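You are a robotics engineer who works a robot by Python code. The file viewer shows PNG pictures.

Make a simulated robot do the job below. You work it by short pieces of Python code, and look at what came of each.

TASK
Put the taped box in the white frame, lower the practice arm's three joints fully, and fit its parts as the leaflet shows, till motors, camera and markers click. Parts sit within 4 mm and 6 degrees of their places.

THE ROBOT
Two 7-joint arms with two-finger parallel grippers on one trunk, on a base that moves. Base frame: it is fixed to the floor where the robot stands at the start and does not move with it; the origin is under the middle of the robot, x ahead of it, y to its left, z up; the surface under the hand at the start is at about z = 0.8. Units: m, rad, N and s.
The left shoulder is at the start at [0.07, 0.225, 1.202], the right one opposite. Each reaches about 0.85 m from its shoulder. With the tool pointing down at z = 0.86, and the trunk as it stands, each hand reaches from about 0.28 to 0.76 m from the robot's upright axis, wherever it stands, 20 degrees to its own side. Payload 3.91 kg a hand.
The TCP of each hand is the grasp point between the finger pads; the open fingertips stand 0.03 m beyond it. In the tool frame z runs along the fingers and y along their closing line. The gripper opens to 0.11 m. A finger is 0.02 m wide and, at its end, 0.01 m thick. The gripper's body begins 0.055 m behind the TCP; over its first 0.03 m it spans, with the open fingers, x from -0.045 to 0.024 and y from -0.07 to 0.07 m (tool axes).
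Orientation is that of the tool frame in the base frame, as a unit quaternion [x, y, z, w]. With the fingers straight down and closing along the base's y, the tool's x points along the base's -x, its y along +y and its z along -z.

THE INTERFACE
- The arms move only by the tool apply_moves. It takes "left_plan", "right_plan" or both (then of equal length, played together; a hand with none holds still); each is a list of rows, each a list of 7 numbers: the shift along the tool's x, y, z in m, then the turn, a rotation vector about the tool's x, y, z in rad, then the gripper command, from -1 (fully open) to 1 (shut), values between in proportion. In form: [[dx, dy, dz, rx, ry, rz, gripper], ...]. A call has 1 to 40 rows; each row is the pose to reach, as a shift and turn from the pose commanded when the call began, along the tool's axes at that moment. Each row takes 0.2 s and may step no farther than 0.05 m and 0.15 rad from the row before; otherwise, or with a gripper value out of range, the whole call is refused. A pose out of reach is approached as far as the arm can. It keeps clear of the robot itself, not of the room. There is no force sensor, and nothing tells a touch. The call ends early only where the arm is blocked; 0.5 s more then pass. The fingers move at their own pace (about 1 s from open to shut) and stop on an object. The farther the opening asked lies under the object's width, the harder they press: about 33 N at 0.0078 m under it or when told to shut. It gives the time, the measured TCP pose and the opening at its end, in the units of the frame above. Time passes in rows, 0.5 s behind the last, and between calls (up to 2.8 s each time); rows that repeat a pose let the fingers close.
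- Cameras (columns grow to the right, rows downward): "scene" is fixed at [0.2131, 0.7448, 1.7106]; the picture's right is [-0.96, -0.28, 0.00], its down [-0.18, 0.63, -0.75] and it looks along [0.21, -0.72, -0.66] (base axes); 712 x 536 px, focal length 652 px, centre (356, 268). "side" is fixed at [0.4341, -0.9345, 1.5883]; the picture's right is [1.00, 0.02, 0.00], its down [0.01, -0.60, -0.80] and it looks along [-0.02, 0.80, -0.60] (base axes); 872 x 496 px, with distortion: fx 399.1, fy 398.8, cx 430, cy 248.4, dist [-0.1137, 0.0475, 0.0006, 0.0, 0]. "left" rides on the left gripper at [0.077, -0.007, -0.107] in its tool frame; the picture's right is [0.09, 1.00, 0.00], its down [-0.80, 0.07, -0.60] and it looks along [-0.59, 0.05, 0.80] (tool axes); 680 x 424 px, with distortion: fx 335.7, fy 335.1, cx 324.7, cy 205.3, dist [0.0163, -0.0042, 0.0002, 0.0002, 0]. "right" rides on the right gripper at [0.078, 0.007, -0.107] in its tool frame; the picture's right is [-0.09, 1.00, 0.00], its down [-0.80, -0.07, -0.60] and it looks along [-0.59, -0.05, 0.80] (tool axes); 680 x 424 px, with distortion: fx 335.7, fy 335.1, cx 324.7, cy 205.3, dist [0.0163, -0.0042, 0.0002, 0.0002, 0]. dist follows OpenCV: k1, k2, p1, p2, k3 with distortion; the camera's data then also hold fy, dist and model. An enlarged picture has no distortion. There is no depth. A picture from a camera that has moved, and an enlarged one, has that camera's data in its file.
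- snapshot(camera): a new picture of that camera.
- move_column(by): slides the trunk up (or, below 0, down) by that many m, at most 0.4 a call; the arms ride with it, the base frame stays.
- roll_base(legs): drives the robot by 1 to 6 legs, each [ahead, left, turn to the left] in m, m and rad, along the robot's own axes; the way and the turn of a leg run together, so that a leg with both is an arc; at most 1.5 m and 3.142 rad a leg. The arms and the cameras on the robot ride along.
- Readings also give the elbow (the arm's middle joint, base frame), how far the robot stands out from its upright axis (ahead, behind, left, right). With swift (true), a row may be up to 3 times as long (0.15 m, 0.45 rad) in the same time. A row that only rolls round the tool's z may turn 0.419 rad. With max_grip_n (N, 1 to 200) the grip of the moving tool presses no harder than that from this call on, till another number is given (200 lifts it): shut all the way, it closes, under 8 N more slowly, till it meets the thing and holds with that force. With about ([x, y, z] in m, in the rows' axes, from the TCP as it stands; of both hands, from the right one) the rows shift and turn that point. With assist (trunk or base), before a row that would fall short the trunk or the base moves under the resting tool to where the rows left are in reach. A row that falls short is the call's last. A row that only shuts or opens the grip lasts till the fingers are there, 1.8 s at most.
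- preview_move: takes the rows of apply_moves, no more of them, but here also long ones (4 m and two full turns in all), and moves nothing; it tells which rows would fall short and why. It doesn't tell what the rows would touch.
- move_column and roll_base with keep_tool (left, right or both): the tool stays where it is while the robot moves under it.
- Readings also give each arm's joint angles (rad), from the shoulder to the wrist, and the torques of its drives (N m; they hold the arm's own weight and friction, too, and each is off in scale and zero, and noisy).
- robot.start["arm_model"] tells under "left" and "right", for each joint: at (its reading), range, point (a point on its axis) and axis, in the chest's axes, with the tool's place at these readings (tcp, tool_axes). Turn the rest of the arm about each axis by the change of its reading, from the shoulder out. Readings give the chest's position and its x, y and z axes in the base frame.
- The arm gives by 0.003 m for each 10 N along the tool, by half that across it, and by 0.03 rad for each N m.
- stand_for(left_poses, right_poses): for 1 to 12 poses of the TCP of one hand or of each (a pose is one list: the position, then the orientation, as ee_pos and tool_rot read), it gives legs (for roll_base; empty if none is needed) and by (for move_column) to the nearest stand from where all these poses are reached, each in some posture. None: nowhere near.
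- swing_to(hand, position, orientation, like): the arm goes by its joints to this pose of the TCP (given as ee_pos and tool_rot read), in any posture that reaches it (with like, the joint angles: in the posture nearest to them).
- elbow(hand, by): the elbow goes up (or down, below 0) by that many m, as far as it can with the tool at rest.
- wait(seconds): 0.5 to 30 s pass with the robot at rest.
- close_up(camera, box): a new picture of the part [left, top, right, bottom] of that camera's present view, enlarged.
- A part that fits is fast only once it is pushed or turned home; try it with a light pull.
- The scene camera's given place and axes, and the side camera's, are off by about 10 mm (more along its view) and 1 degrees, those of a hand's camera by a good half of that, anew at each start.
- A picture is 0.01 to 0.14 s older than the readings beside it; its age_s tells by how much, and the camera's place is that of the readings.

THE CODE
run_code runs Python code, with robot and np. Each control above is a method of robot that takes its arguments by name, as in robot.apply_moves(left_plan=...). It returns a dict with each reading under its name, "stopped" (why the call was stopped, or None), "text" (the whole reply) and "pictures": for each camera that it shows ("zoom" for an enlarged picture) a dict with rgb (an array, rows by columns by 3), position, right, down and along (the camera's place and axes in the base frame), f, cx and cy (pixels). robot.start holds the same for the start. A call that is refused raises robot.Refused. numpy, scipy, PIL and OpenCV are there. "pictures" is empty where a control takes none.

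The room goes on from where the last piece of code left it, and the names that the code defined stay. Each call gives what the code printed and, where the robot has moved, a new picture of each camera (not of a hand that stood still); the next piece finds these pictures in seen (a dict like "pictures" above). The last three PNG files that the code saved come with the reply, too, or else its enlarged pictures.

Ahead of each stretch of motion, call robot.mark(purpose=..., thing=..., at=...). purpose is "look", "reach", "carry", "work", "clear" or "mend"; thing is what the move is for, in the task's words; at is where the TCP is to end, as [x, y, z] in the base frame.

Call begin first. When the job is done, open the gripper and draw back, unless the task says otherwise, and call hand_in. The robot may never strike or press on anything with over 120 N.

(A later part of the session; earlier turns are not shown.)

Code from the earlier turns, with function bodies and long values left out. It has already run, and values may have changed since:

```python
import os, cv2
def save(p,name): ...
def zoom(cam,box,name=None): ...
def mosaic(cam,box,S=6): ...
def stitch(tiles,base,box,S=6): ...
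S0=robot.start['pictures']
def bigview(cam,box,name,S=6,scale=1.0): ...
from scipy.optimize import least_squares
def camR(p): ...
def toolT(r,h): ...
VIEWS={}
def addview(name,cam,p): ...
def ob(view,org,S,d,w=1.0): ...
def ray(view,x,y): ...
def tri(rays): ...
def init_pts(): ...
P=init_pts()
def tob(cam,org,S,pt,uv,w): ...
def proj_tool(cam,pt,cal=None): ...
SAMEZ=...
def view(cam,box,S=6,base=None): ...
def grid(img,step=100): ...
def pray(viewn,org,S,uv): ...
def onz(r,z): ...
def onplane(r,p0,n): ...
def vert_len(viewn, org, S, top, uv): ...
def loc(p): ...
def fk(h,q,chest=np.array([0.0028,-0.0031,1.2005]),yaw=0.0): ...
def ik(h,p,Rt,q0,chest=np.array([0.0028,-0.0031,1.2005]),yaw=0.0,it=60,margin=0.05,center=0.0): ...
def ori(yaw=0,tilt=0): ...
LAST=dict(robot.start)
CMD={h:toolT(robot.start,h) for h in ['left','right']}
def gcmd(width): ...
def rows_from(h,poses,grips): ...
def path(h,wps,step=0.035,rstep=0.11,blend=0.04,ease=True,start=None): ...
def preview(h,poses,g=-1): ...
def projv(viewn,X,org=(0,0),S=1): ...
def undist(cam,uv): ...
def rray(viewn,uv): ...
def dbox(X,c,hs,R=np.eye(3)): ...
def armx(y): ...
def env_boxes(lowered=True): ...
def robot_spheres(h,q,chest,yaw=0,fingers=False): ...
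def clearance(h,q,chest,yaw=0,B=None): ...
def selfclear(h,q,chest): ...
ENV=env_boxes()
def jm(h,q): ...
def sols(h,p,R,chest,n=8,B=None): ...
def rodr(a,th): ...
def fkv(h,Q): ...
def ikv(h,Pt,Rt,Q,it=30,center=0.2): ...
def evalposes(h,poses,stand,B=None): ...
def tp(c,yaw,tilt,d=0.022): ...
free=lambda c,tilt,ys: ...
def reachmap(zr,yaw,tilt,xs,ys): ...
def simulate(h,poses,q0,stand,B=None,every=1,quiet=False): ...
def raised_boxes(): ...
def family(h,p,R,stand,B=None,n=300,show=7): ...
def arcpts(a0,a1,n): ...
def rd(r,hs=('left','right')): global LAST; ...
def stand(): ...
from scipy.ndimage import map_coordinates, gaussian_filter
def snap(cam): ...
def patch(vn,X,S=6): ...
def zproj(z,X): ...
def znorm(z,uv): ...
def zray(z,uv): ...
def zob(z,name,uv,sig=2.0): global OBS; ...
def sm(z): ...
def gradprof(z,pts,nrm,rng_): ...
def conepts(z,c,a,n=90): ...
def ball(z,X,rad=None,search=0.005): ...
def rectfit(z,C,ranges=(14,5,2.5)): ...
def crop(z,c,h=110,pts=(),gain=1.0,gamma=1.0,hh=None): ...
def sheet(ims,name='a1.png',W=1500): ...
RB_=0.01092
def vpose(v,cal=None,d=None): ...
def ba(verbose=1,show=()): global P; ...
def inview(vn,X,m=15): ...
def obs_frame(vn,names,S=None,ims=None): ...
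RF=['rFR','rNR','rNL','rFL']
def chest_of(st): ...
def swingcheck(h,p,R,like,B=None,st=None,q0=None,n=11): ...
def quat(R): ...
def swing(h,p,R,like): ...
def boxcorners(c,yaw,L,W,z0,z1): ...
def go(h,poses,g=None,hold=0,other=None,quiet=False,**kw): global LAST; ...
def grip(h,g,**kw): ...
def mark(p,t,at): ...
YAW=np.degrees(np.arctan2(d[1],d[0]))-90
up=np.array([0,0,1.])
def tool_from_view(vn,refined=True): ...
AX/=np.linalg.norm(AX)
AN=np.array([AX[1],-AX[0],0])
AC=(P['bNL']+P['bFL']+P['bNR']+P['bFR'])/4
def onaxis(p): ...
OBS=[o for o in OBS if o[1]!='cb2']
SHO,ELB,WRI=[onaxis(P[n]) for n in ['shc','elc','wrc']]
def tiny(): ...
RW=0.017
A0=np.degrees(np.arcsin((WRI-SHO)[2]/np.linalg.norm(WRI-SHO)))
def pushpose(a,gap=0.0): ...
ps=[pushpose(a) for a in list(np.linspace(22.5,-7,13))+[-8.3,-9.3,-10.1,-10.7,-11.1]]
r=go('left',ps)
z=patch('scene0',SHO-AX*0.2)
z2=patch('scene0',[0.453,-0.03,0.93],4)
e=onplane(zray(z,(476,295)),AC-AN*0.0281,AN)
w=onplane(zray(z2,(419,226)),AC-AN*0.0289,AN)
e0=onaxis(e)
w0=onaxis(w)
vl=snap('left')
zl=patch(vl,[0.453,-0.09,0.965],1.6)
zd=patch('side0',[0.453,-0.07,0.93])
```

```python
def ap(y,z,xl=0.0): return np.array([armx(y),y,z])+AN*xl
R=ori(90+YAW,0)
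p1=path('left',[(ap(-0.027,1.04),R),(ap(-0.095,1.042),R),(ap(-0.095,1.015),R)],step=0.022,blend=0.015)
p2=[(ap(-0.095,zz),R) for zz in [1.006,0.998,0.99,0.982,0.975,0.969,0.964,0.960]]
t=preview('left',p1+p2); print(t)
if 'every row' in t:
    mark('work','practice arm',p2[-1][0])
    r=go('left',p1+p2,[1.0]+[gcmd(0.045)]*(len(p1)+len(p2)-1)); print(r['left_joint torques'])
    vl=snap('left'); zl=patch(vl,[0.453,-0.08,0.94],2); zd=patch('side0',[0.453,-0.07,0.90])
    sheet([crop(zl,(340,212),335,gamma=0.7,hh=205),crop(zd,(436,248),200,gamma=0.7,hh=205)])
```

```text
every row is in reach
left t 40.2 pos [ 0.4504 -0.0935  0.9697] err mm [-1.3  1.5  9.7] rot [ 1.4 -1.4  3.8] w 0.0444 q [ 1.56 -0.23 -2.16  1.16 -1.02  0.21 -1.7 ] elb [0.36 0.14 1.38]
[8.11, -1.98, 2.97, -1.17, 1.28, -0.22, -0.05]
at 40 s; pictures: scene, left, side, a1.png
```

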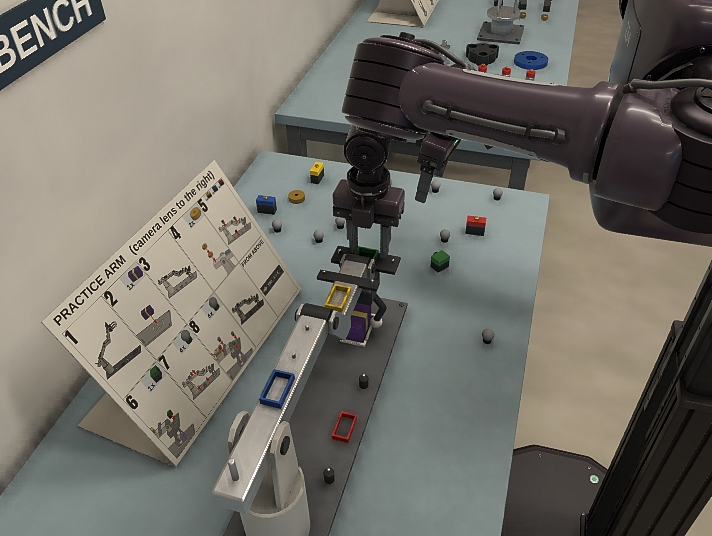

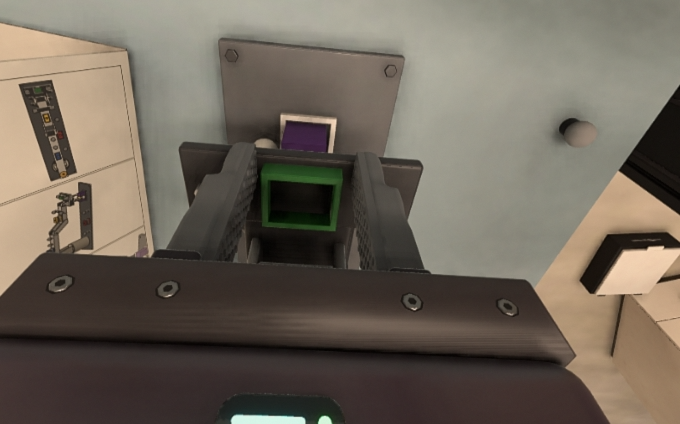

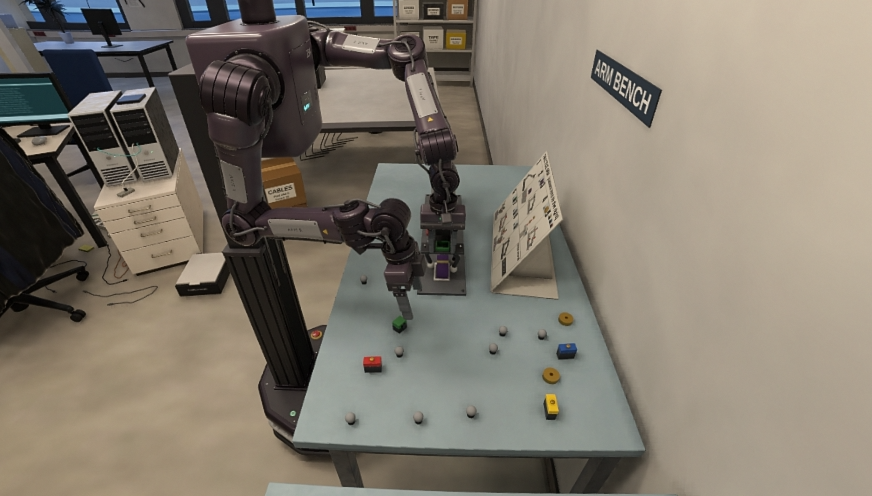

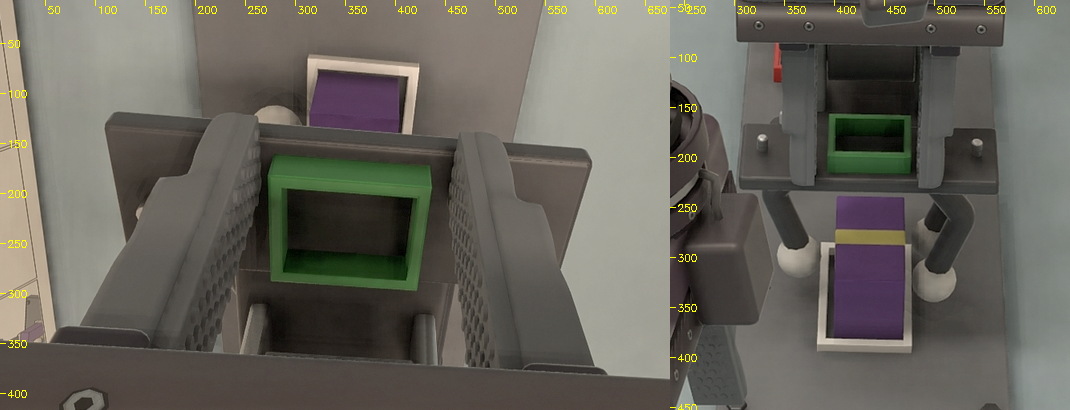

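```python
for n,u in dict(gFL=(276,290),gNL=(421,297),gFR=(274,178),gNR=(436,188)).items(): zob(zl,n,u,2)
for n,u in dict(gNL=(395,157),gFL=(475,158),gNR=(394,195),gFR=(476,196)).items(): zob(zd,n,u,1.5)
z=patch(vl,P['mE']); b=ball(z,P['mE']); print(b['inl']); zob(z,'mE',b['uv'],1.0)
zf=patch(vl,P['bFR']); zn=patch(vl,P['bNR'])
GF=['gFR','gNR','gNL','gFL']
ba(1,GF)
sheet([crop(zf,(340,212),80,zproj(zf,P['bFR'])),crop(zn,(340,212),80,zproj(zn,P['bNR']))]); print(zproj(zf,P['bFR']),zproj(zn,P['bNR']))
```

```text
0.9777777777777777
rms 0.30 last view left11 [ 0.8 -0.   0.1 -0.  -0.3 -0.2]
gFR [ 0.4679 -0.0963  0.9528] [0.7 1.6 1.9]
gNR [ 0.4326 -0.097   0.9537] [0.6 1.6 1.9]
gNL [ 0.4326 -0.0613  0.9485] [0.6 3.  2.8]
gFL [ 0.4693 -0.0598  0.9472] [0.7 2.9 2.8]
[[356.4789 219.3544]] [[356.0937 217.8816]]
at 40 s; pictures: a1.png
```

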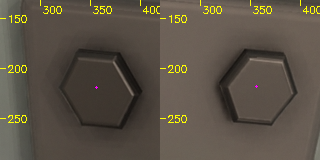

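```python
zob(zf,'bFR',(359,220),2); zob(zn,'bNR',(359,218),2)
X=ap(-0.0266,0.836,-0.033)
zs=patch('scene0',X+[0,-0.02,0.06]); zd=patch('side0',X)
b1=ball(zs,X,0.0105,0.012); b2=ball(zd,X,0.0105,0.012); print(b1['inl'],b2['inl'])
tb=tri([zray(zs,b1['uv']),zray(zd,b2['uv'])]); print(tb,loc(tb),'hand tilt deg',np.degrees(np.arctan2(-(tb[1]+0.0266),0.963-tb[2])))
sheet([crop(zs,(356,268),250,b1['pts'],gamma=0.7,hh=250)])
```

```text
0.7888888888888889 0.7333333333333333
[ 0.4191 -0.0266  0.8371] [-0.0338 -0.0266  0.8371] hand tilt deg 0.006688328578648548
at 40 s; pictures: a1.png
```

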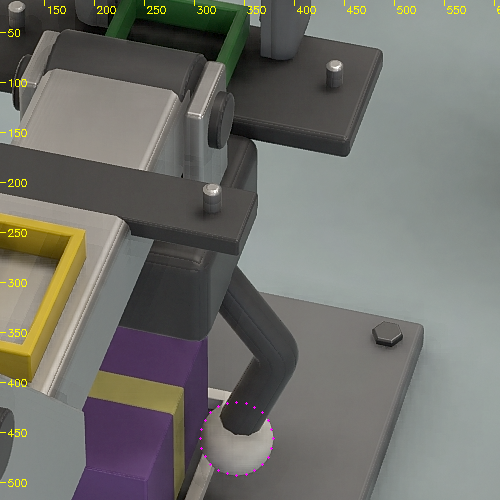

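```python
OBS=[o for o in OBS if o[1] not in GF]
for n in GF: P.pop(n)
ba(0)
TASK={}
TASK['w1']=free((0.702,-0.388,0.808),15,[-50,-25,0]); TASK['w2']=free((0.781,-0.211,0.808),15,[-30,0])
TASK['peg']=free((0.461,0.42,1.10),15,[45,70])
TASK['blue']=free((0.7515,-0.327,0.825),15,[0]); TASK['bs']=free((0.459,0.30,1.09),15,[90])
TASK['yel']=free((0.681,-0.475,0.825),15,[0]); TASK['ys']=free((0.455,0.07,1.02),15,[0])
TASK['red']=free((0.291,-0.369,0.825),25,[-90]); TASK['rs']=free((0.417,0.182,0.835),25,[0])
TASK['grn']=free((0.344,-0.242,0.82),15,[51]); TASK['cam']=free((0.452,-0.08,0.97),15,[0])
TASK['pL']=free((0.414,0.271,0.846),25,[20,40]); TASK['pR']=free((0.410,0.092,0.846),25,[0,25])
TASK['u1']=free((0.458,0.245,1.08),15,[45,70]); TASK['cb']=free((0.41,0.02,1.02),15,[0,45,80]); TASK['pp']=free((0.405,-0.08,0.97),15,[0,45])
TASK['mE']=free((0.226,-0.069,0.816),15,[-90,-45,0,45]); TASK['mA']=free((0.26,-0.5035,0.816),15,[-90,-45]); TASK['mG']=free((0.704,-0.269,0.816),15,[-30,0])
allp=[p for v in TASK.values() for p in v]; keys=[k for k,v in TASK.items() for p in v]
RES={}
for yaw in [0,20,35,50]:
  for by in [0,0.1,0.2,0.3]:
    for bx in [-0.08,0.0]:
      for z in [1.25,1.35,1.44]:
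        sc,_=evalposes('right',allp,(bx,by,yaw,z)); RES[(bx,by,yaw,z)]=[max(s for s,k in zip(sc,keys) if k==kk) for kk in TASK]
print(' '*18,' '.join('%4s'%k for k in TASK))
for k in sorted({k[:3] for k in RES},key=lambda k:(k[2],k[1])):
    v=np.array([RES[k+(z,)] for z in [1.25,1.35,1.44]]); m=v.max(0)
    if (m>0.2).sum()>=11: print('%-18s'%str(k),' '.join('%3d%s'%(100*x,'lmh'[i]) if x>0 else '   -' for x,i in zip(m,v.argmax(0))))
```

```text
w1   w2  peg blue   bs  yel   ys  red   rs  grn  cam   pL   pR   u1   cb   pp   mE   mA   mG
(0.0, 0, 0)         49l    -    -    -    -  42l  36h  75h  24l  86h  52h   8l  56m   1m  45m  51h  78h  70h  58l
(-0.08, 0.1, 0)       -    -    -    -   0m    -  37h  71h  45m  70h  50h  32m  65m  27m  40m  49h  82h  93h    -
(0.0, 0.1, 0)         -    -    -    -  18m    -  36h  67h  53m  87h  49h  40m  65m  37m  40h  52h  73h  76h  56l
(0.0, 0.2, 0)         -    -  11m    -  43h    -  39h  73h  58h  84h  39h  64m  65h  43m  40h  47h  72h  80m    -
(-0.08, 0.2, 0)       -    -    -    -  38m    -  42h  78h  58m  66h  52h  57m  65m  42m  40h  43h  86h  83m    -
(-0.08, 0.3, 0)       -    -  35m    -  42m    -  40h  82m  58m  54h  39h  66m  65m  41m  37h  47l  97h  67l    -
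(0.0, 0.3, 0)         -    -  43m    -  44h    -  40h  90h  58m  81l  48h  66m  65h  41h  42m  61h  84h  80l    -
(-0.08, 0, 20)        -    -    -    -  24m    -  37h  61h  47m  95h  52h  38m  65m  39l  38h  53h  75h  50m  61l
(0.0, 0, 20)        74l  54l    -  66l  34m  60l  31h  45h  53m  78h  49h  42m  65h  41m  37h  42h  71h  42l  79m
(0.0, 0.1, 20)      70l  52l  26h  52l  43m  16l  36h  46h  58h  91h  47h  65m  65h  41m  36h  39h  64h  61h  67l
(-0.08, 0.1, 20)      -    -  15m    -  41m    -  37h  55h  58h 108h  43h  58m  65m  40m  38h  59h  69h  72h  27l
(-0.08, 0.2, 20)      -    -  39m    -  40h    -  39h  67h  58h 115h  62h  66h  65h  37h  47h  67h  76h  88m    -
(0.0, 0.2, 20)        -    -  42m    -  41h    -  33h  55h  58h 106h  49h  66h  65h  37h  36h  44h  70h  78m  66l
(-0.08, 0.3, 20)      -    -  39m    -  35h    -  38l  78m  58m  98m  83h  66h  65h  31h  67h  83h  92h  55l    -
(0.0, 0.3, 20)        -    -  40h    -  34h    -  36h  68h  58h  94h  61h  66h  65h  28h  43h  61h  86h  73l    -
(0.0, 0, 35)        80m  54m  28m  67m  41m  82l  32h  30h  58h  77h  37h  59m  65h  38m  32h  29h  70h  33l  87m
(-0.08, 0, 35)      60l    -  18h  23l  38m  30l  34h  38h  58h  88h  41h  56h  65m  37m  36h  49h  70h  42m  70l
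(-0.08, 0.1, 35)      -    -  35m    -  37h    -  38h  41h  58h  97h  56h  66h  65h  34h  46h  47h  67h  68h  67l
(0.0, 0.1, 35)      72l  54l  38m  67l  39h  32l  28h  31h  58m  85h  33h  66h  65h  34h  24h  28h  65h  54m  81m
(-0.08, 0.2, 35)      -    -  36h    -  32h    -  44h  57h  58h  86m  62h  66h  65h  39m  46h  58h  78h  65m    -
(0.0, 0.2, 35)        -  39l  38h    -  31h    -  22h  45h  58h  80m  41h  66h  64h  26h  24h  41h  77h  55l  64l
(0.0, 0.3, 35)        -    -  32h    -  25h    -  24h  68h  58h  59h  59h  66h  65h  23h  39h  63h  71h  33l  22l
(-0.08, 0.3, 35)      -    -  32h    -  47m    -  47h  73m  58h  71m  70h  66h  65h  37m  56h  66h  80h    -    -
(0.0, 0, 50)        81m  53l  33m  80l  36h  56l  28h  18h  58h  78h  29h  66h  65h  31h  19h  21h  66h  35l  75m
(-0.08, 0, 50)      66l  46l  36h  47l  34h  11l  36h  17h  58h  84h  32h  66h  65h  31h  36h  36h  63h  42m  73l
(-0.08, 0.1, 50)      -    -  32h    -  33m    -  36h  28h  58h  77h  48h  66h  65h  44m  34h  44h  71h  52m  60l
(0.0, 0.1, 50)      67l  42m  34h  69l  33m    -  16h  19h  58h  66h  29h  66h  64h  24h  13h  29h  66h  50h  74m
(-0.08, 0.2, 50)      -    -  28h    -  42l    -  34h  54l  58h  57h  61h  66h  65h  40h  42h  62h  79h  22l    -
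(0.0, 0.2, 50)        -  38l  29h    -  29h    -  13h  42l  58h  49h  44h  61h  61h  18h  24h  48h  61h  19m  43l
(0.0, 0.3, 50)        -    -  21h    -  14h    -  23h  44m  58h  26h  55h  62h  65h   9h  46h  55h  51h    -    -
(-0.08, 0.3, 50)      -    -  40l    -  40h    -  42h  51m  58h  21m  60h  61h  65h  34h  48h  72h  67h    -    -
at 40 s; pictures: none, as the robot has not moved
```

```python
R=CMD['left'][1]
PARK=(np.array([0.27,0.42,1.06]),ori(100,0))
p1=path('left',[(ap(-0.095,1.05),R),((0.33,0.03,1.08),R),((0.30,0.25,1.06),ori(95,0)),PARK],step=0.042,blend=0.04)
q=simulate('left',p1,LAST['left_joint angles'],stand(),ENV,every=3)
print(preview('left',p1))
for z in [1.30,1.34,1.38]:
    out=[]
    for tl in [15,22]:
        T2={'w1':((0.702,-0.388,0.808),-30),'w2':((0.781,-0.211,0.808),-15),'peg':((0.461,0.42,1.11),65),'blue':((0.7515,-0.327,0.825),0),'bs':((0.459,0.30,1.09),90),'yel':((0.681,-0.475,0.825),0),'ys':((0.455,0.07,1.03),0),'cam':((0.452,-0.08,0.98),0),'u2':((0.458,0.2,1.09),70),'cb':((0.41,0.02,1.03),70),'pp':((0.405,-0.08,0.98),60),'mG':((0.704,-0.269,0.816),-15)}
        sc,_=evalposes('right',[tp(c,y,tl) for c,y in T2.values()],(0,0.04,35,z)); print(z,tl,dict(zip(T2,np.round(sc,2).tolist())))
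```

```text
0 [ 0.4517 -0.095   0.985 ] [ 1.56 -0.22 -2.1   1.16 -1.08  0.19 -1.73] m 0.18 e 0.000 cl 0.059 fore elb [0.36 0.15 1.38]
3 [ 0.4112 -0.0533  1.06  ] [ 1.76 -0.01 -2.    1.6  -1.13  0.18 -1.55] m 0.33 e 0.000 cl 0.125 elbow elb [0.37 0.21 1.44]
6 [0.3332 0.038  1.0776] [ 1.89  0.27 -2.06  2.11 -1.07  0.08 -1.37] m 0.39 e 0.000 cl 0.099 elbow elb [0.35 0.29 1.48]
9 [0.3124 0.1588 1.0683] [ 1.93  0.71 -2.21  2.35 -1.1  -0.07 -1.57] m 0.17 e 0.000 cl 0.089 elbow elb [0.3  0.41 1.46]
12 [0.2944 0.2816 1.06  ] [ 1.89  1.34 -2.21  2.38 -1.29 -0.19 -2.04] m 0.13 e 0.000 cl 0.085 column elb [0.15 0.52 1.41]
15 [0.273  0.4032 1.06  ] [ 1.62  1.8  -1.88  2.25 -1.38 -0.17 -2.54] m 0.09 e 0.000 cl 0.098 column elb [0.02 0.52 1.38]
16 [0.27 0.42 1.06] [ 1.5   1.83 -1.77  2.22 -1.34 -0.15 -2.59] m 0.12 e 0.000 cl 0.102 column elb [0.01 0.52 1.39]
every row is in reach
1.3 15 {'w1': 0.78, 'w2': 0.41, 'peg': 0.35, 'blue': 0.75, 'bs': -1.0, 'yel': 0.62, 'ys': -1.0, 'cam': 0.02, 'u2': 0.11, 'cb': -1.0, 'pp': -1.0, 'mG': 0.67}
1.3 22 {'w1': 0.79, 'w2': 0.35, 'peg': 0.37, 'blue': 0.82, 'bs': -1.0, 'yel': 0.75, 'ys': -1.0, 'cam': -1.0, 'u2': 0.2, 'cb': -1.0, 'pp': -1.0, 'mG': 0.79}
1.34 15 {'w1': 0.71, 'w2': 0.41, 'peg': 0.35, 'blue': 0.59, 'bs': 0.41, 'yel': 0.33, 'ys': 0.01, 'cam': 0.1, 'u2': 0.1, 'cb': 0.03, 'pp': 0.06, 'mG': 0.68}
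1.34 22 {'w1': 0.82, 'w2': 0.35, 'peg': 0.37, 'blue': 0.75, 'bs': 0.42, 'yel': 0.54, 'ys': 0.12, 'cam': 0.04, 'u2': 0.32, 'cb': -1.0, 'pp': 0.05, 'mG': 0.85}
1.38 15 {'w1': 0.44, 'w2': -1.0, 'peg': 0.34, 'blue': 0.16, 'bs': 0.41, 'yel': -1.0, 'ys': 0.14, 'cam': 0.18, 'u2': 0.34, 'cb': 0.1, 'pp': 0.15, 'mG': 0.72}
1.38 22 {'w1': 0.65, 'w2': 0.35, 'peg': 0.36, 'blue': 0.51, 'bs': 0.42, 'yel': -1.0, 'ys': 0.19, 'cam': 0.13, 'u2': 0.34, 'cb': 0.07, 'pp': 0.15, 'mG': 0.9}
at 40 s; pictures: scene, side
```

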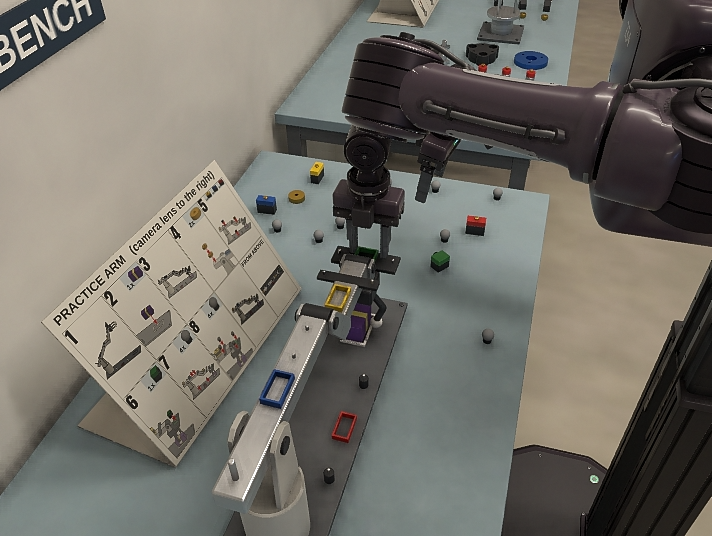

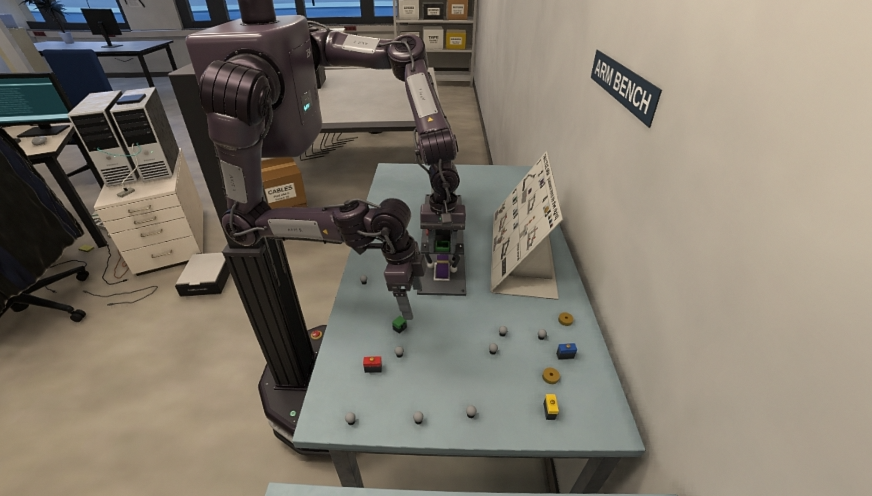

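```python
mark('clear','practice arm',PARK[0])
go('left',p1,-1.0 if False else None)
W1=np.array([*P['w1'][:2],0.806])
mark('reach','first counterweight',W1+[0,0,0.02])
r=robot.roll_base(legs=[[0.0,0.04,float(np.radians(35))]],keep_tool='right')
print(r['stopped'],r['robot x, y, heading'],r['chest position'],r['stands out']); rd(r,('right',))
CMD['left']=toolT(r,'left')
```

```text
left t 44.7 pos [0.2687 0.4212 1.0598] err mm [-1.3  1.2 -0.2] rot [-3.1  2.6 -0.4] w 0.0444 q [ 1.56  1.84 -1.83  2.22 -1.36 -0.16 -2.61] elb [0.01 0.52 1.39]
None [0.0006, 0.0042, 0.054] [0.0023, 0.0071, 1.3929] [0.401, 0.265, 0.588, 0.377]
right t 45.7 pos [ 0.3808 -0.2951  0.9786] err mm [ 0.8  4.9 -1.4] rot [-3.1  2.   5.5] w 0.0849 q [-0.3  -0.16  0.36  2.14 -0.13 -1.64 -0.05] elb [ 0.01 -0.18  1.1 ]
at 46 s; pictures: scene, left, side
```

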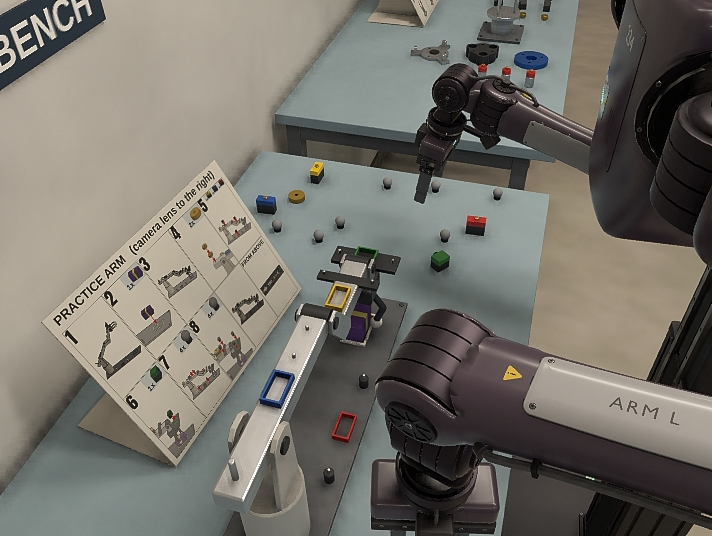

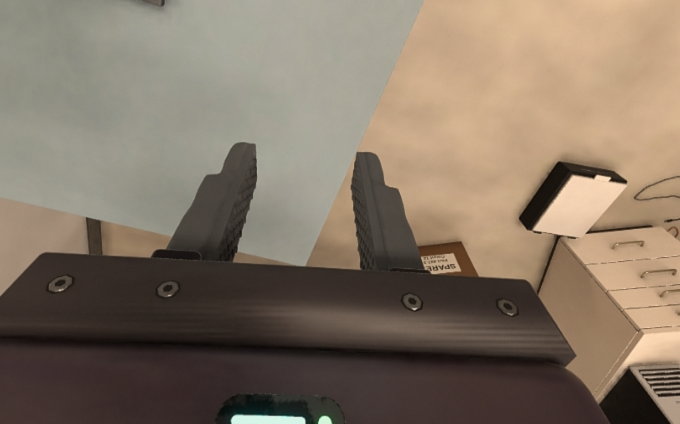

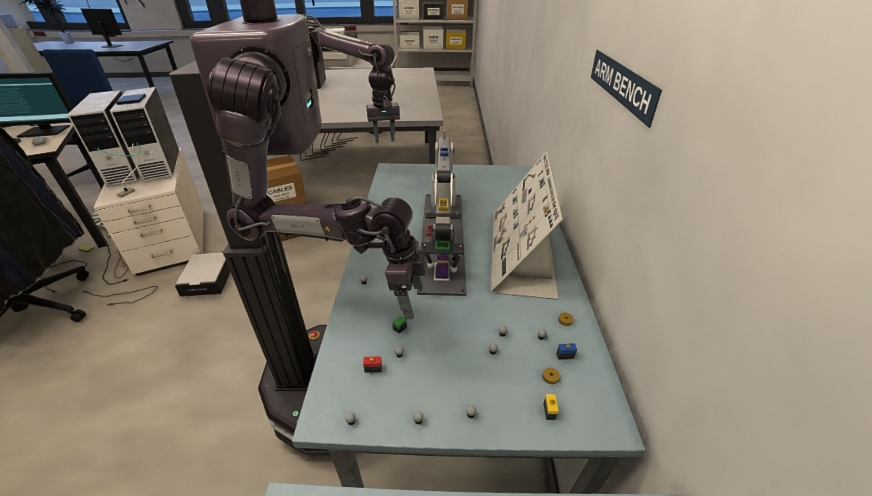

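```python
print('\n'.join(l for l in LAST['text'].split('\n') if not l.startswith(('left_','right_'))))
s1=bigview('scene',[205,235,415,505],'a1.png')
s2=bigview('side',[415,128,475,262],'a2.png')
```

```text
clock: 45.7
trunk travel left (down, up): [-0.888, 0.052]
robot x, y, heading: [0.0006, 0.0042, 0.054]
stands out: [0.401, 0.265, 0.588, 0.377]
chest position: [0.0023, 0.0071, 1.3929]
chest axes: [[0.9986, 0.0534, -0.0014], [-0.0534, 0.9986, -0.0022], [0.0013, 0.0023, 1.0]]
cut short: leg 1
at 46 s; pictures: a1.png, a2.png
```

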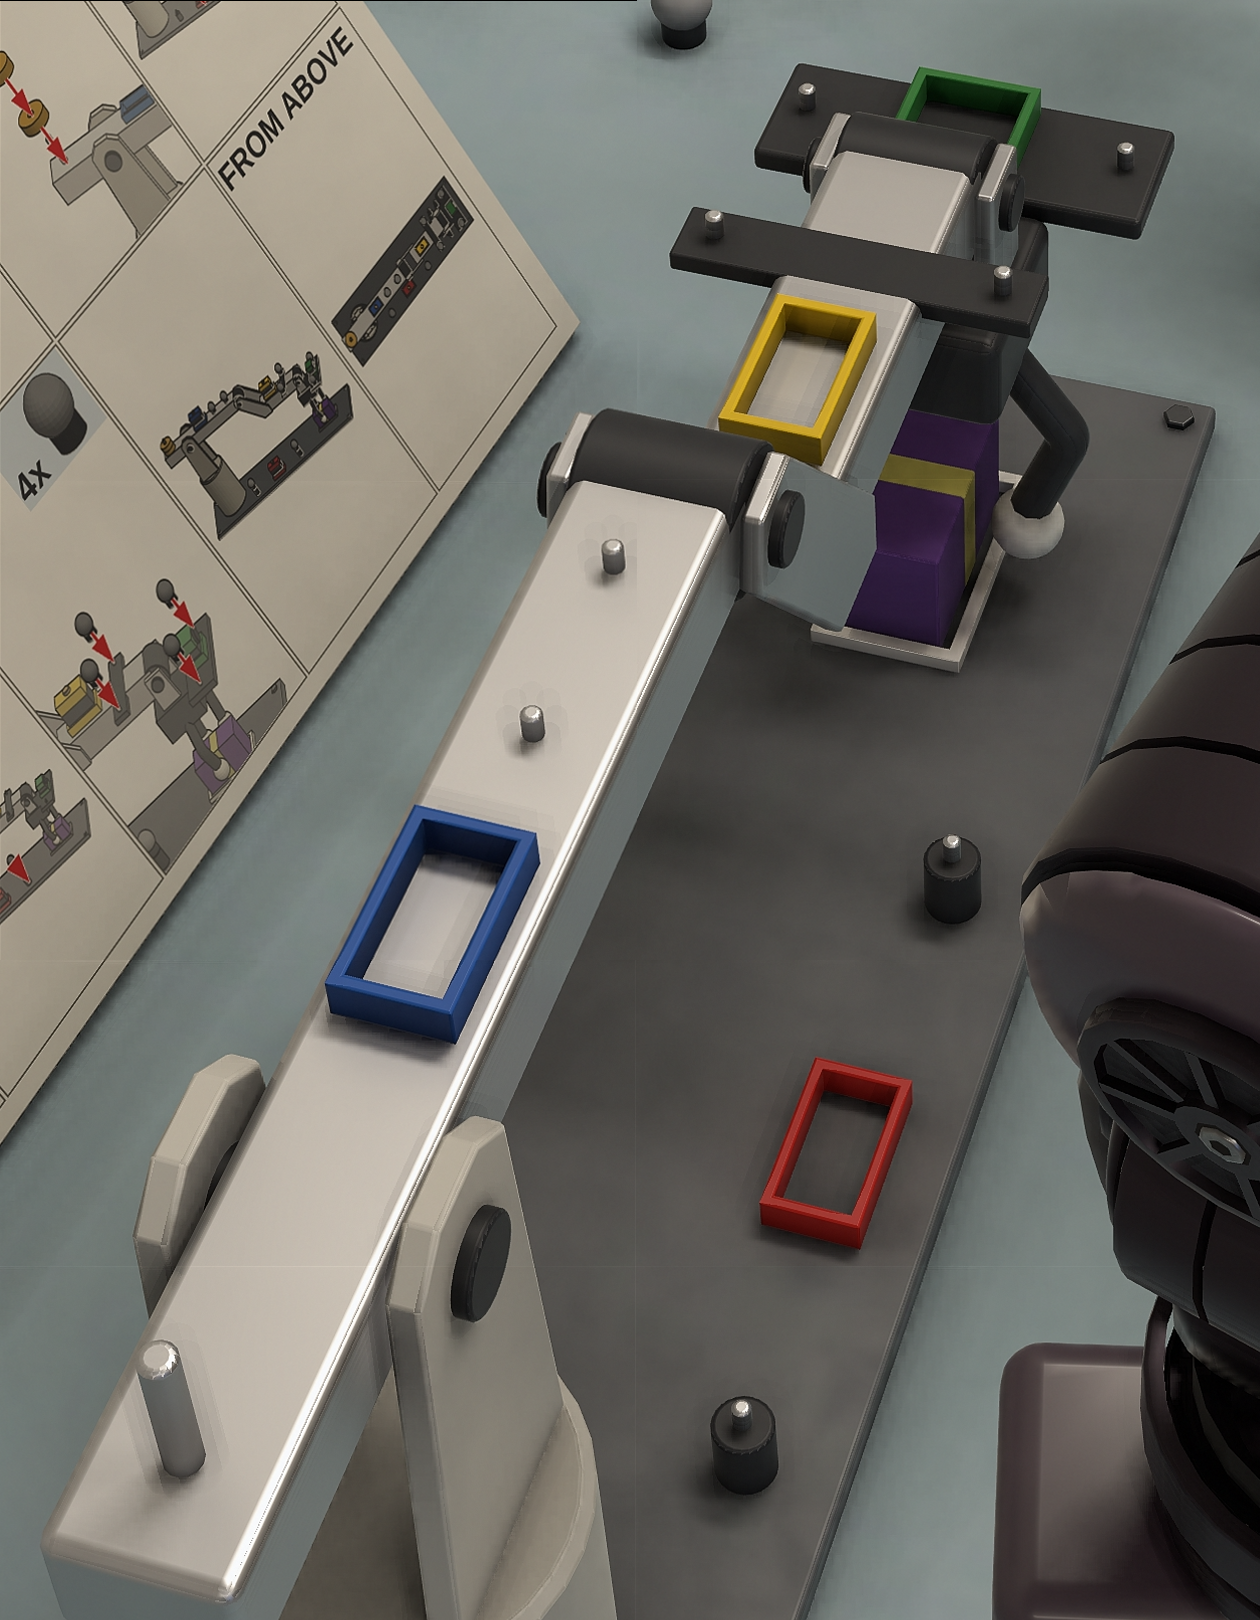

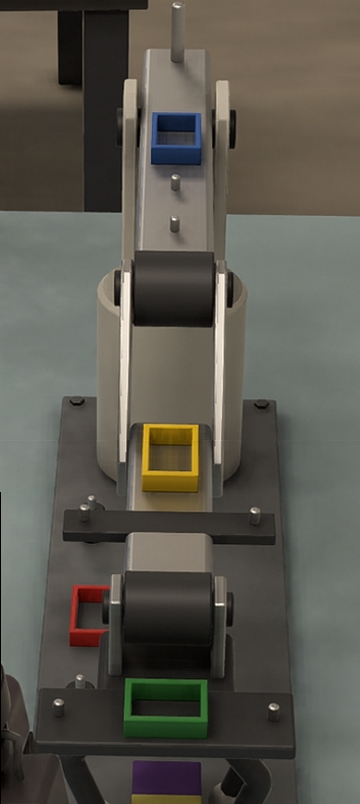

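```python
ob('scene0',(205,235),6,dict(PEG=(158,1358),U1=(532,715),U2=(612,548),cbF=(714,218),cbN=(1003,273),ppF=(806,89),ppN=(1125,149),
  lFR=(415,806),lNR=(536,833),lNL=(450,1010),lFL=(326,983),yFR=(779,295),yNR=(876,312),yNL=(821,437),yFL=(719,419),gFR=(919,67),gNR=(1041,89)))
ob('side0',(415,128),6,dict(PEG=(179,5),U1=(175,178),U2=(175,220),cbN=(85,507),cbF=(255,511),ppN=(58,702),ppF=(274,707),
  lNL=(153,113),lFL=(200,114),lFR=(200,145),lNR=(151,145),yNL=(144,424),yFL=(198,425),yFR=(198,475),yNR=(142,474),gNL=(126,678),gFL=(207,680),gFR=(208,718),gNR=(124,716)))
BF=['lFR','lNR','lNL','lFL']; YF=['yFR','yNR','yNL','yFL']
SAMEZ+=[BF,YF,GF,['U1','U2'],['cbF','cbN'],['ppF','ppN']]
for n,u in dict(gNL=(126,678),gFL=(207,680)).items(): P[n]=onz(pray('side0',(415,128),6,u),0.95)
ba(1)
AX=(P['bNL']+P['bFL']-P['bNR']-P['bFR']); AX[2]=0; AX/=np.linalg.norm(AX); AN=np.array([AX[1],-AX[0],0]); AC=(P['bNL']+P['bFL']+P['bNR']+P['bFR'])/4
for n in ['PEG','U1','U2','cbF','cbN','ppF','ppN','pR','pL']: print(n,P[n],loc(P[n])[0].round(4))
for F in [BF,YF,GF,RF]:
    X=np.array([P[n] for n in F]); d=X[2]+X[3]-X[0]-X[1]; print(F[0],X.mean(0),loc(X.mean(0))[0].round(4),[round(np.linalg.norm(X[i]-X[i-1]),4) for i in range(4)],np.degrees(np.arctan2(d[1],d[0])).round(2))
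print('peg base',vert_len('scene0',(205,235),6,P['PEG'],(184,1459)),'u1 base',vert_len('scene0',(205,235),6,P['U1'],(533,733)),'blue base',vert_len('scene0',(205,235),6,P['lNL'],(453,1043)))
v=VIEWS['scene0']; p,R=vpose(v)
for n,wpx in [('PEG',42),('U1',24)]: print(n,'dia',wpx/6/v['f']*((P[n]-p)@R[:,2]))
v=VIEWS['side0']; p,R=vpose(v); print('weight dia',108/6/v['f']*((P['w1']-p)@R[:,2]),'hole',24.5/6/v['f']*((P['w1']-p)@R[:,2]),P['w1'],P['w2'])
CMD['right']=toolT(LAST,'right')
MID=(np.array([0.60,-0.40,0.95]),ori(-30,20))
p1=path('right',[MID]); q=simulate('right',p1,LAST['right_joint angles'],stand(),quiet=True)
for s in np.linspace(0,1,5): q=simulate('right',[MID]*2,q,(0,0.04*s,3+32*s,1.39),quiet=True)
tiny()
```

```text
rms 0.29 last view left11 [ 0.8 -0.1  0.2 -0.  -0.7 -0.1]
PEG [0.4604 0.4239 1.0776] 0.0005
U1 [0.4572 0.2471 1.0502] 0.0004
U2 [0.4565 0.1971 1.0502] 0.0006
cbF [0.4932 0.0222 0.9854] 0.0404
cbN [0.4133 0.0232 0.9854] -0.0394
ppF [ 0.4997 -0.0783  0.9456] 0.0488
ppN [ 0.4036 -0.0763  0.9456] -0.0474
pR [0.4094 0.093  0.8357] -0.0446
pL [0.4128 0.2727 0.8357] -0.0445
lFR [0.4581 0.3024 1.0539] 0.0003 [np.float64(0.0462), np.float64(0.0266), np.float64(0.0458), np.float64(0.0261)] 88.61
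yFR [0.4539 0.0724 0.9885] 0.0003 [np.float64(0.047), np.float64(0.0263), np.float64(0.0467), np.float64(0.0266)] 88.89
gFR [ 0.4514 -0.0775  0.9494] 0.0004 [np.float64(0.0284), np.float64(0.0369), np.float64(0.0287), np.float64(0.0364)] 88.48
rFR [0.4158 0.1829 0.8188] -0.0398 [np.float64(0.0465), np.float64(0.027), np.float64(0.0465), np.float64(0.0272)] 89.06
peg base 1.0437551637406133 u1 base 1.0443837213914142 blue base 1.04307859138861
PEG dia 0.007388451861362199
U1 dia 0.005099133988616152
weight dia 0.040557457990155414 hole 0.009200534451470439 [ 0.702  -0.3875  0.8107] [ 0.7805 -0.2101  0.8107]
min margin 0.29 max err 0.0000 min clear 0.170 hand [ 0.33  0.18  0.28  1.27  0.08 -1.31  0.19]
min margin 0.58 max err 0.0000 min clear 0.192 table [ 0.33  0.18  0.26  1.28  0.06 -1.32  0.22]
min margin 0.60 max err 0.0000 min clear 0.192 table [ 0.23  0.2   0.5   1.38  0.   -1.33  0.2 ]
min margin 0.60 max err 0.0000 min clear 0.192 table [ 0.15  0.2   0.75  1.44 -0.06 -1.34  0.16]
min margin 0.60 max err 0.0000 min clear 0.189 hand [ 0.1   0.2   1.01  1.47 -0.13 -1.35  0.11]
min margin 0.62 max err 0.0000 min clear 0.169 hand [ 0.07  0.22  1.27  1.47 -0.19 -1.35  0.05]
at 46 s; pictures: t.png
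```

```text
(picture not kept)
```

```python
MID=(np.array([0.62,-0.39,0.97]),ori(0,20))
mark('reach','first counterweight',W1+[0,0,0.02])
go('right',path('right',[MID],step=0.04),gcmd(0.058))
x,y,a=LAST['robot x, y, heading']
r=robot.roll_base(legs=[[0.0,0.04-y,float(np.radians(35)-a)]],keep_tool='right')
print(r['stopped'],r['robot x, y, heading'],r['chest position'],r['stands out'],'cut' in r['text']); rd(r,('right',))
CMD['left']=toolT(r,'left')
if 'cut' not in r['text']:
    r=robot.move_column(by=-0.045)
    for h in CMD: CMD[h]=(CMD[h][0]-0.045*up,CMD[h][1])
    rd(r); print(r['chest position'])
```

```text
right t 48.3 pos [ 0.6198 -0.3914  0.9695] err mm [-0.2 -1.4 -0.5] rot [ 4.3  1.3 -1.3] w 0.0582 q [ 0.43  0.1   0.5   1.26 -0.19 -1.36 -0.27] elb [ 0.22 -0.25  1.13]
None [-0.0135, 0.0371, 0.614] [-0.0096, 0.0377, 1.3933] [0.329, 0.265, 0.584, 0.761] False
right t 53.4 pos [ 0.619  -0.3905  0.9697] err mm [-1.  -0.5 -0.3] rot [-0.7  3.3  3.9] w 0.0582 q [ 0.26  0.28  1.43  1.38 -0.35 -1.45 -0.49] elb [ 0.3  -0.14  1.12]
left t 54.5 pos [-0.0325  0.5365  1.0152] err mm [ 1.2 -0.6  0. ] rot [0. 0. 0.] w 0.0444 q [ 1.57  1.84 -1.83  2.22 -1.36 -0.16 -2.61] elb [-0.3   0.47  1.34]
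right t 54.5 pos [ 0.6196 -0.3907  0.9255] err mm [-0.4 -0.7  0.5] rot [1.3 1.3 4.3] w 0.0582 q [ 0.26  0.28  1.43  1.38 -0.35 -1.45 -0.5 ] elb [ 0.3  -0.15  1.08]
[-0.0091, 0.0385, 1.3476]
at 55 s; pictures: scene, right, left, side
```

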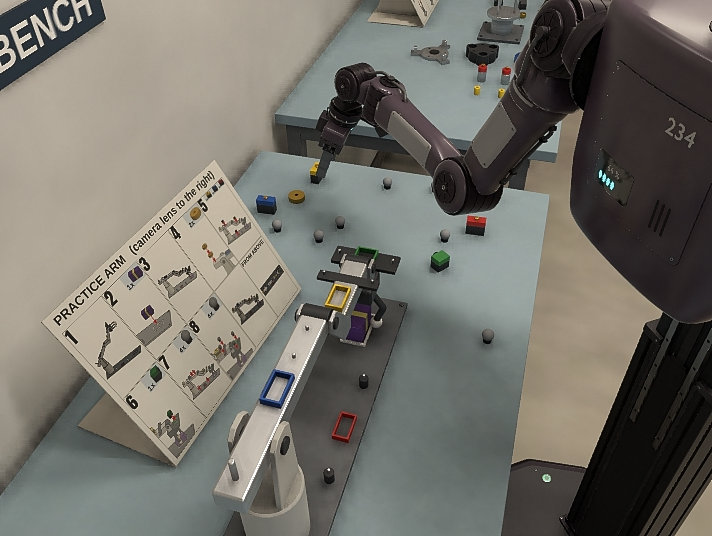

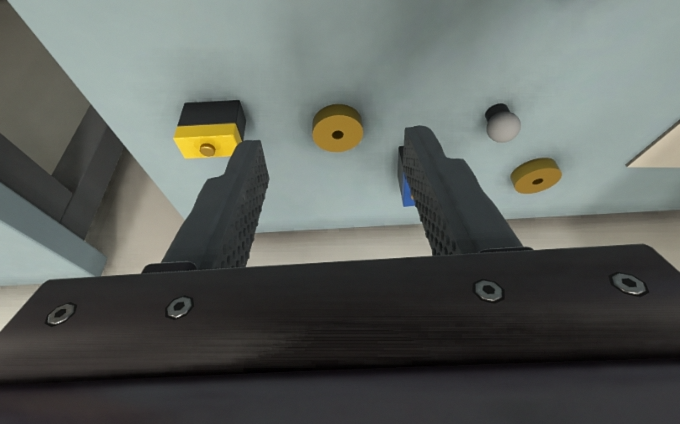

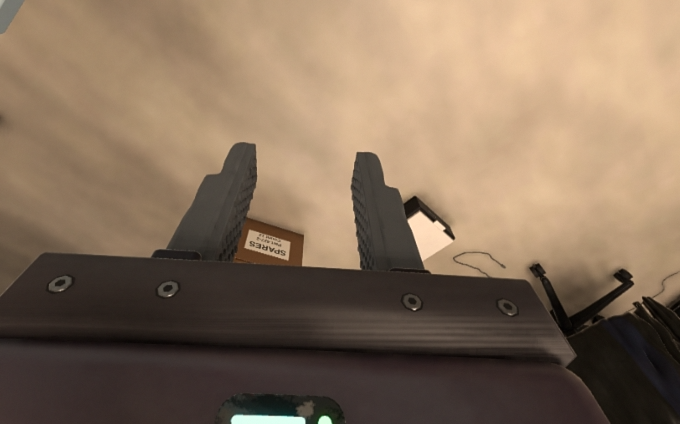

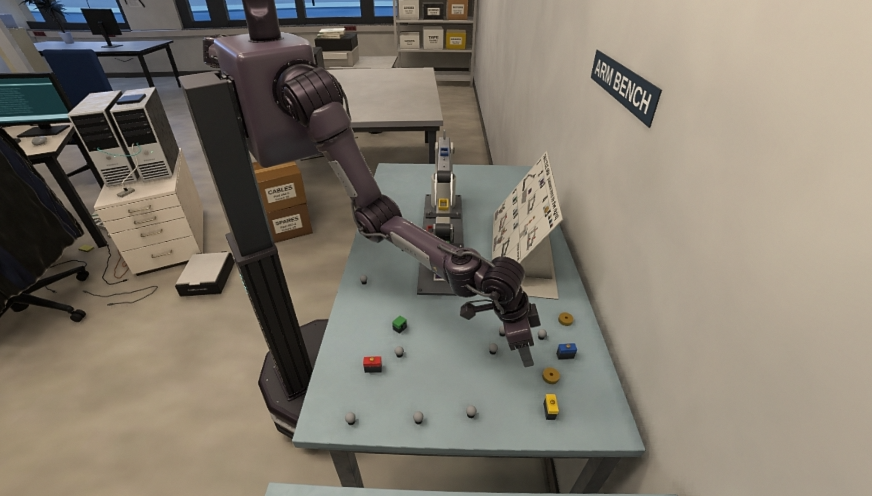

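```python
from scipy.spatial import ConvexHull
HUE={'red':(1,-.5,-.5),'blue':(-.7,-.1,.8),'yellow':(.55,.3,-.85),'gold':(.65,.15,-.8),'green':(-.5,1,-.5)}
def feat(z,kind):
    key='F'+kind
    if key not in z:
        if kind=='any':
            a=sm(z); z[key]=a+2*(a-a.mean(-1,keepdims=True))
        else:
            a=gaussian_filter(z['rgb'].astype(float),(0.8,0.8,0)); h=np.array(HUE[kind]); h=h-h.mean(); h/=np.linalg.norm(h)
            z[key]=(np.clip((a@h)/(a.mean(-1)+12),-0.1,0.55)*12)[...,None]
    return z[key]
def cylpts(r,z0,z1,ch=0.0,n=40):
    t=np.arange(n)*2*np.pi/n; L=[(r,z0),(r,z1-ch)]+([(r-ch,z1)] if ch else [])
    return np.array([[rr*np.cos(a),rr*np.sin(a),zz] for rr,zz in L for a in t])
def boxpts(L,W,z0,z1,yaw): return boxcorners((0,0),np.radians(yaw),L,W,z0,z1)
def outline(U,n=120):
    H=U[ConvexHull(U).vertices]; E=np.roll(H,-1,0)-H; l=np.linalg.norm(E,axis=1); cs=np.r_[0,np.cumsum(l)]; s=(np.arange(n)+.5)/n*cs[-1]; i=np.searchsorted(cs,s)-1; t=(s-cs[i])/l[i]
    d=E[i]/l[i,None]; return H[i]+E[i]*t[:,None],np.c_[d[:,1],-d[:,0]]
def edge_resp(z,kind,pts,nr,rg):
    F=feat(z,kind); s=np.arange(-rg-.5,rg+.51,0.5); XY=pts[:,None]+nr[:,None]*s[None,:,None]
    V=np.stack([map_coordinates(F[...,c],[XY[...,1],XY[...,0]],order=1,mode='nearest') for c in range(F.shape[2])],-1); D=V[:,2:]-V[:,:-2]
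    return s[1:-1],(np.linalg.norm(D,axis=-1) if kind=='any' else -D[...,0])
def fit2d(z,X,shape,kind,search=0.004,scale=False,keep=None,rot=False):
    """X: centre (3D); shape: points relative to it. Returns the picture place of the centre."""
    u0=zproj(z,X)[0]; pts,nr=outline(zproj(z,X+shape)); F=feat(z,kind); Hh,Ww=F.shape[:2]
    if keep is not None: k=keep(pts-u0,nr); pts=pts[k]; nr=nr[k]
    p,R=vpose(VIEWS[z['view']]); ppm=z['f']/((X-p)@R[:,2]); m=max(3,search*ppm); g=np.arange(-m,m+.1,max(1.0,m/30))
    gy,gx=np.gradient(F,axis=(0,1)); O=np.stack(np.meshgrid(g,g),-1).reshape(-1,2); XY=np.round(pts[None]+O[:,None]).astype(int)
    x=np.clip(XY[...,0],0,Ww-1); y=np.clip(XY[...,1],0,Hh-1); D=gx[y,x]*nr[None,:,0,None]+gy[y,x]*nr[None,:,1,None]
    sc=np.clip(np.linalg.norm(D,axis=-1) if kind=='any' else -D[...,0],0,0.6).mean(1); o=O[sc.argmax()]; k=0.0; th=0.0; rel=pts-u0; per=np.c_[-rel[:,1],rel[:,0]]
    for rg in [5,3,2]:
        cur=pts+o+k*rel+th*per; s,G=edge_resp(z,kind,cur,nr,rg); i=G.argmax(1)
        ok=(i>0)&(i<len(s)-1)&(G.max(1)>0.12)&(cur[:,0]>3)&(cur[:,1]>3)&(cur[:,0]<Ww-4)&(cur[:,1]<Hh-4)
        if ok.sum()<8: return dict(uv=u0+o,inl=0,pts=cur[::4],d=o/ppm*1000,k=0,ppm=ppm,th=0)
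        ii=np.clip(i,1,len(s)-2); a,b,c=[G[np.arange(len(G)),ii+j] for j in (-1,0,1)]; e=s[ii]+0.25*(a-c)/np.minimum(a-2*b+c,-1e-6)
        A=np.c_[nr,(nr*rel).sum(1)*scale,(nr*per).sum(1)*rot][ok]; so=least_squares(lambda x:np.r_[A@x-e[ok],0.02*x],np.zeros(4),loss='cauchy',f_scale=0.7); o=o+so.x[:2]; k+=so.x[2]; th+=so.x[3]
    cur=pts+o+k*rel+th*per
    return dict(uv=u0+o,inl=float((np.abs(so.fun[:-4])<1.3).sum()/len(pts)),pts=cur[::4],d=o/ppm*1000,k=k,ppm=ppm,th=th)
SHAPE={}
for n in ['U1','U2','cbF','cbN','ppF','ppN','pR','pL']: SHAPE[n]=(cylpts(0.0025,-0.006,0,0.0007),'any')
SHAPE['PEG']=(cylpts(0.0036,-0.034,0,0.001),'any')
DISC=cylpts(0.020,-0.0115,0)
for n in ['w1','w2']: SHAPE[n]=(DISC,'gold')
def see(vn,n,ims=None,search=0.004,S=None,minin=0.45,sig=1.0,scale=False,X=None,add=True,h=None,keep=None):
    X=P[n] if X is None else X
    if n[0]=='m':
        p,R=vpose(VIEWS[vn]); dist=np.linalg.norm(X-p); z=patch(vn,X,S or min(6,dist*42)); b=ball(z,X,search=max(search,0.005)); b['d']=(b['uv']-zproj(z,X)[0])/z['f']*dist*1000; b['k']=np.sin(b['a'])*b['D']/RB_-1; ext=np.ptp(b['pts'],axis=0)
    else:
        sh,kind=SHAPE[n]; u=projv(vn,X+sh); e=np.ptp(u,axis=0); H,W=S0[VIEWS[vn]['cam']]['rgb'].shape[:2]
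        z=patch(vn,X+sh.mean(0),S or min(6,W/(e[0]*1.15+22),H/(e[1]*1.15+22))); b=fit2d(z,X,sh,kind,search,scale,keep); ext=np.ptp(b['pts'],axis=0)
    b['z']=z; good=b['inl']>=minin
    if good and add: zob(z,n,b['uv'],max(sig,0.00012*z['f']/np.linalg.norm(X-vpose(VIEWS[vn])[0])))
    print(' ',vn,n,'d mm',np.round(b['d'],2),'k %.3f inl %.2f'%(b['k'],b['inl']),'' if good else 'REJ')
    if ims is not None:
        hw=int(min(ext[0]/2+18,z['rgb'].shape[1]//2-1)); hh=int(min(ext[1]/2+18,z['rgb'].shape[0]//2-1)); im=crop(z,(b['pts'].max(0)+b['pts'].min(0))/2,hw,b['pts'],gamma=0.7,hh=hh)
        if h and im.shape[0]>h: im=cv2.resize(im,None,fx=h/im.shape[0],fy=h/im.shape[0],interpolation=cv2.INTER_AREA)
        ims.append(im)
    return b
vr=snap('right'); ims=[]
for vn,ns in [(vr,['w1','w2','mG']),('scene0',['w1','PEG','U1','U2','cbF','cbN','ppF','ppN','pR','pL','mF','mH']),('side0',['w1','w2','PEG','U1','U2','cbF','cbN','ppF','ppN','mA','mE'])]:
    for n in ns: see(vn,n,ims,scale=n[0]=='w',add=False,search=0.004 if vn==vr else 0.0015)
sheet(ims,W=1300)
```

```text
right12 w1 d mm [ 0.07 -0.58] k -0.039 inl 0.79 
  right12 w2 d mm [ 0.06 -0.53] k -0.033 inl 0.70 
  right12 mG d mm [ 0.11 -0.26] k 0.001 inl 0.99 
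  scene0 w1 d mm [-0.23  0.35] k -0.043 inl 0.92 
  scene0 PEG d mm [-0.49  0.23] k 0.000 inl 0.52 
  scene0 U1 d mm [-0.32 -0.16] k 0.000 inl 0.93 
  scene0 U2 d mm [-0.1  -0.15] k 0.000 inl 0.95 
  scene0 cbF d mm [-0.23 -0.79] k 0.000 inl 0.82 
  scene0 cbN d mm [-0.05 -0.65] k 0.000 inl 0.68 
  scene0 ppF d mm [ 0.13 -0.5 ] k 0.000 inl 0.78 
  scene0 ppN d mm [ 0.17 -0.69] k 0.000 inl 0.84 
  scene0 pR d mm [-0.03 -0.07] k 0.000 inl 0.63 
  scene0 pL d mm [0.02 0.5 ] k 0.000 inl 0.63 
  scene0 mF d mm [-0.18  0.1 ] k -0.002 inl 0.99 
  scene0 mH d mm [-0.13  0.08] k 0.000 inl 0.98 
  side0 w1 d mm [-0.01  0.05] k -0.047 inl 0.96 
  side0 w2 d mm [-0.08  0.14] k -0.050 inl 0.96 
  side0 PEG d mm [-0.21 -0.64] k 0.000 inl 0.95 
  side0 U1 d mm [-0.21 -0.04] k 0.000 inl 0.76 
  side0 U2 d mm [-0.53 -0.08] k 0.000 inl 0.79 
  side0 cbF d mm [ 0.17 -0.64] k 0.000 inl 0.82 
  side0 cbN d mm [-0.    0.76] k 0.000 inl 0.82 
  side0 ppF d mm [-0.32 -0.67] k 0.000 inl 0.82 
  side0 ppN d mm [-2.96  0.99] k 0.000 inl 0.11 REJ
  side0 mA d mm [-0.07 -0.13] k 0.002 inl 0.98 
  side0 mE d mm [-0.15 -0.21] k 0.000 inl 0.98
at 55 s; pictures: a1.png
```

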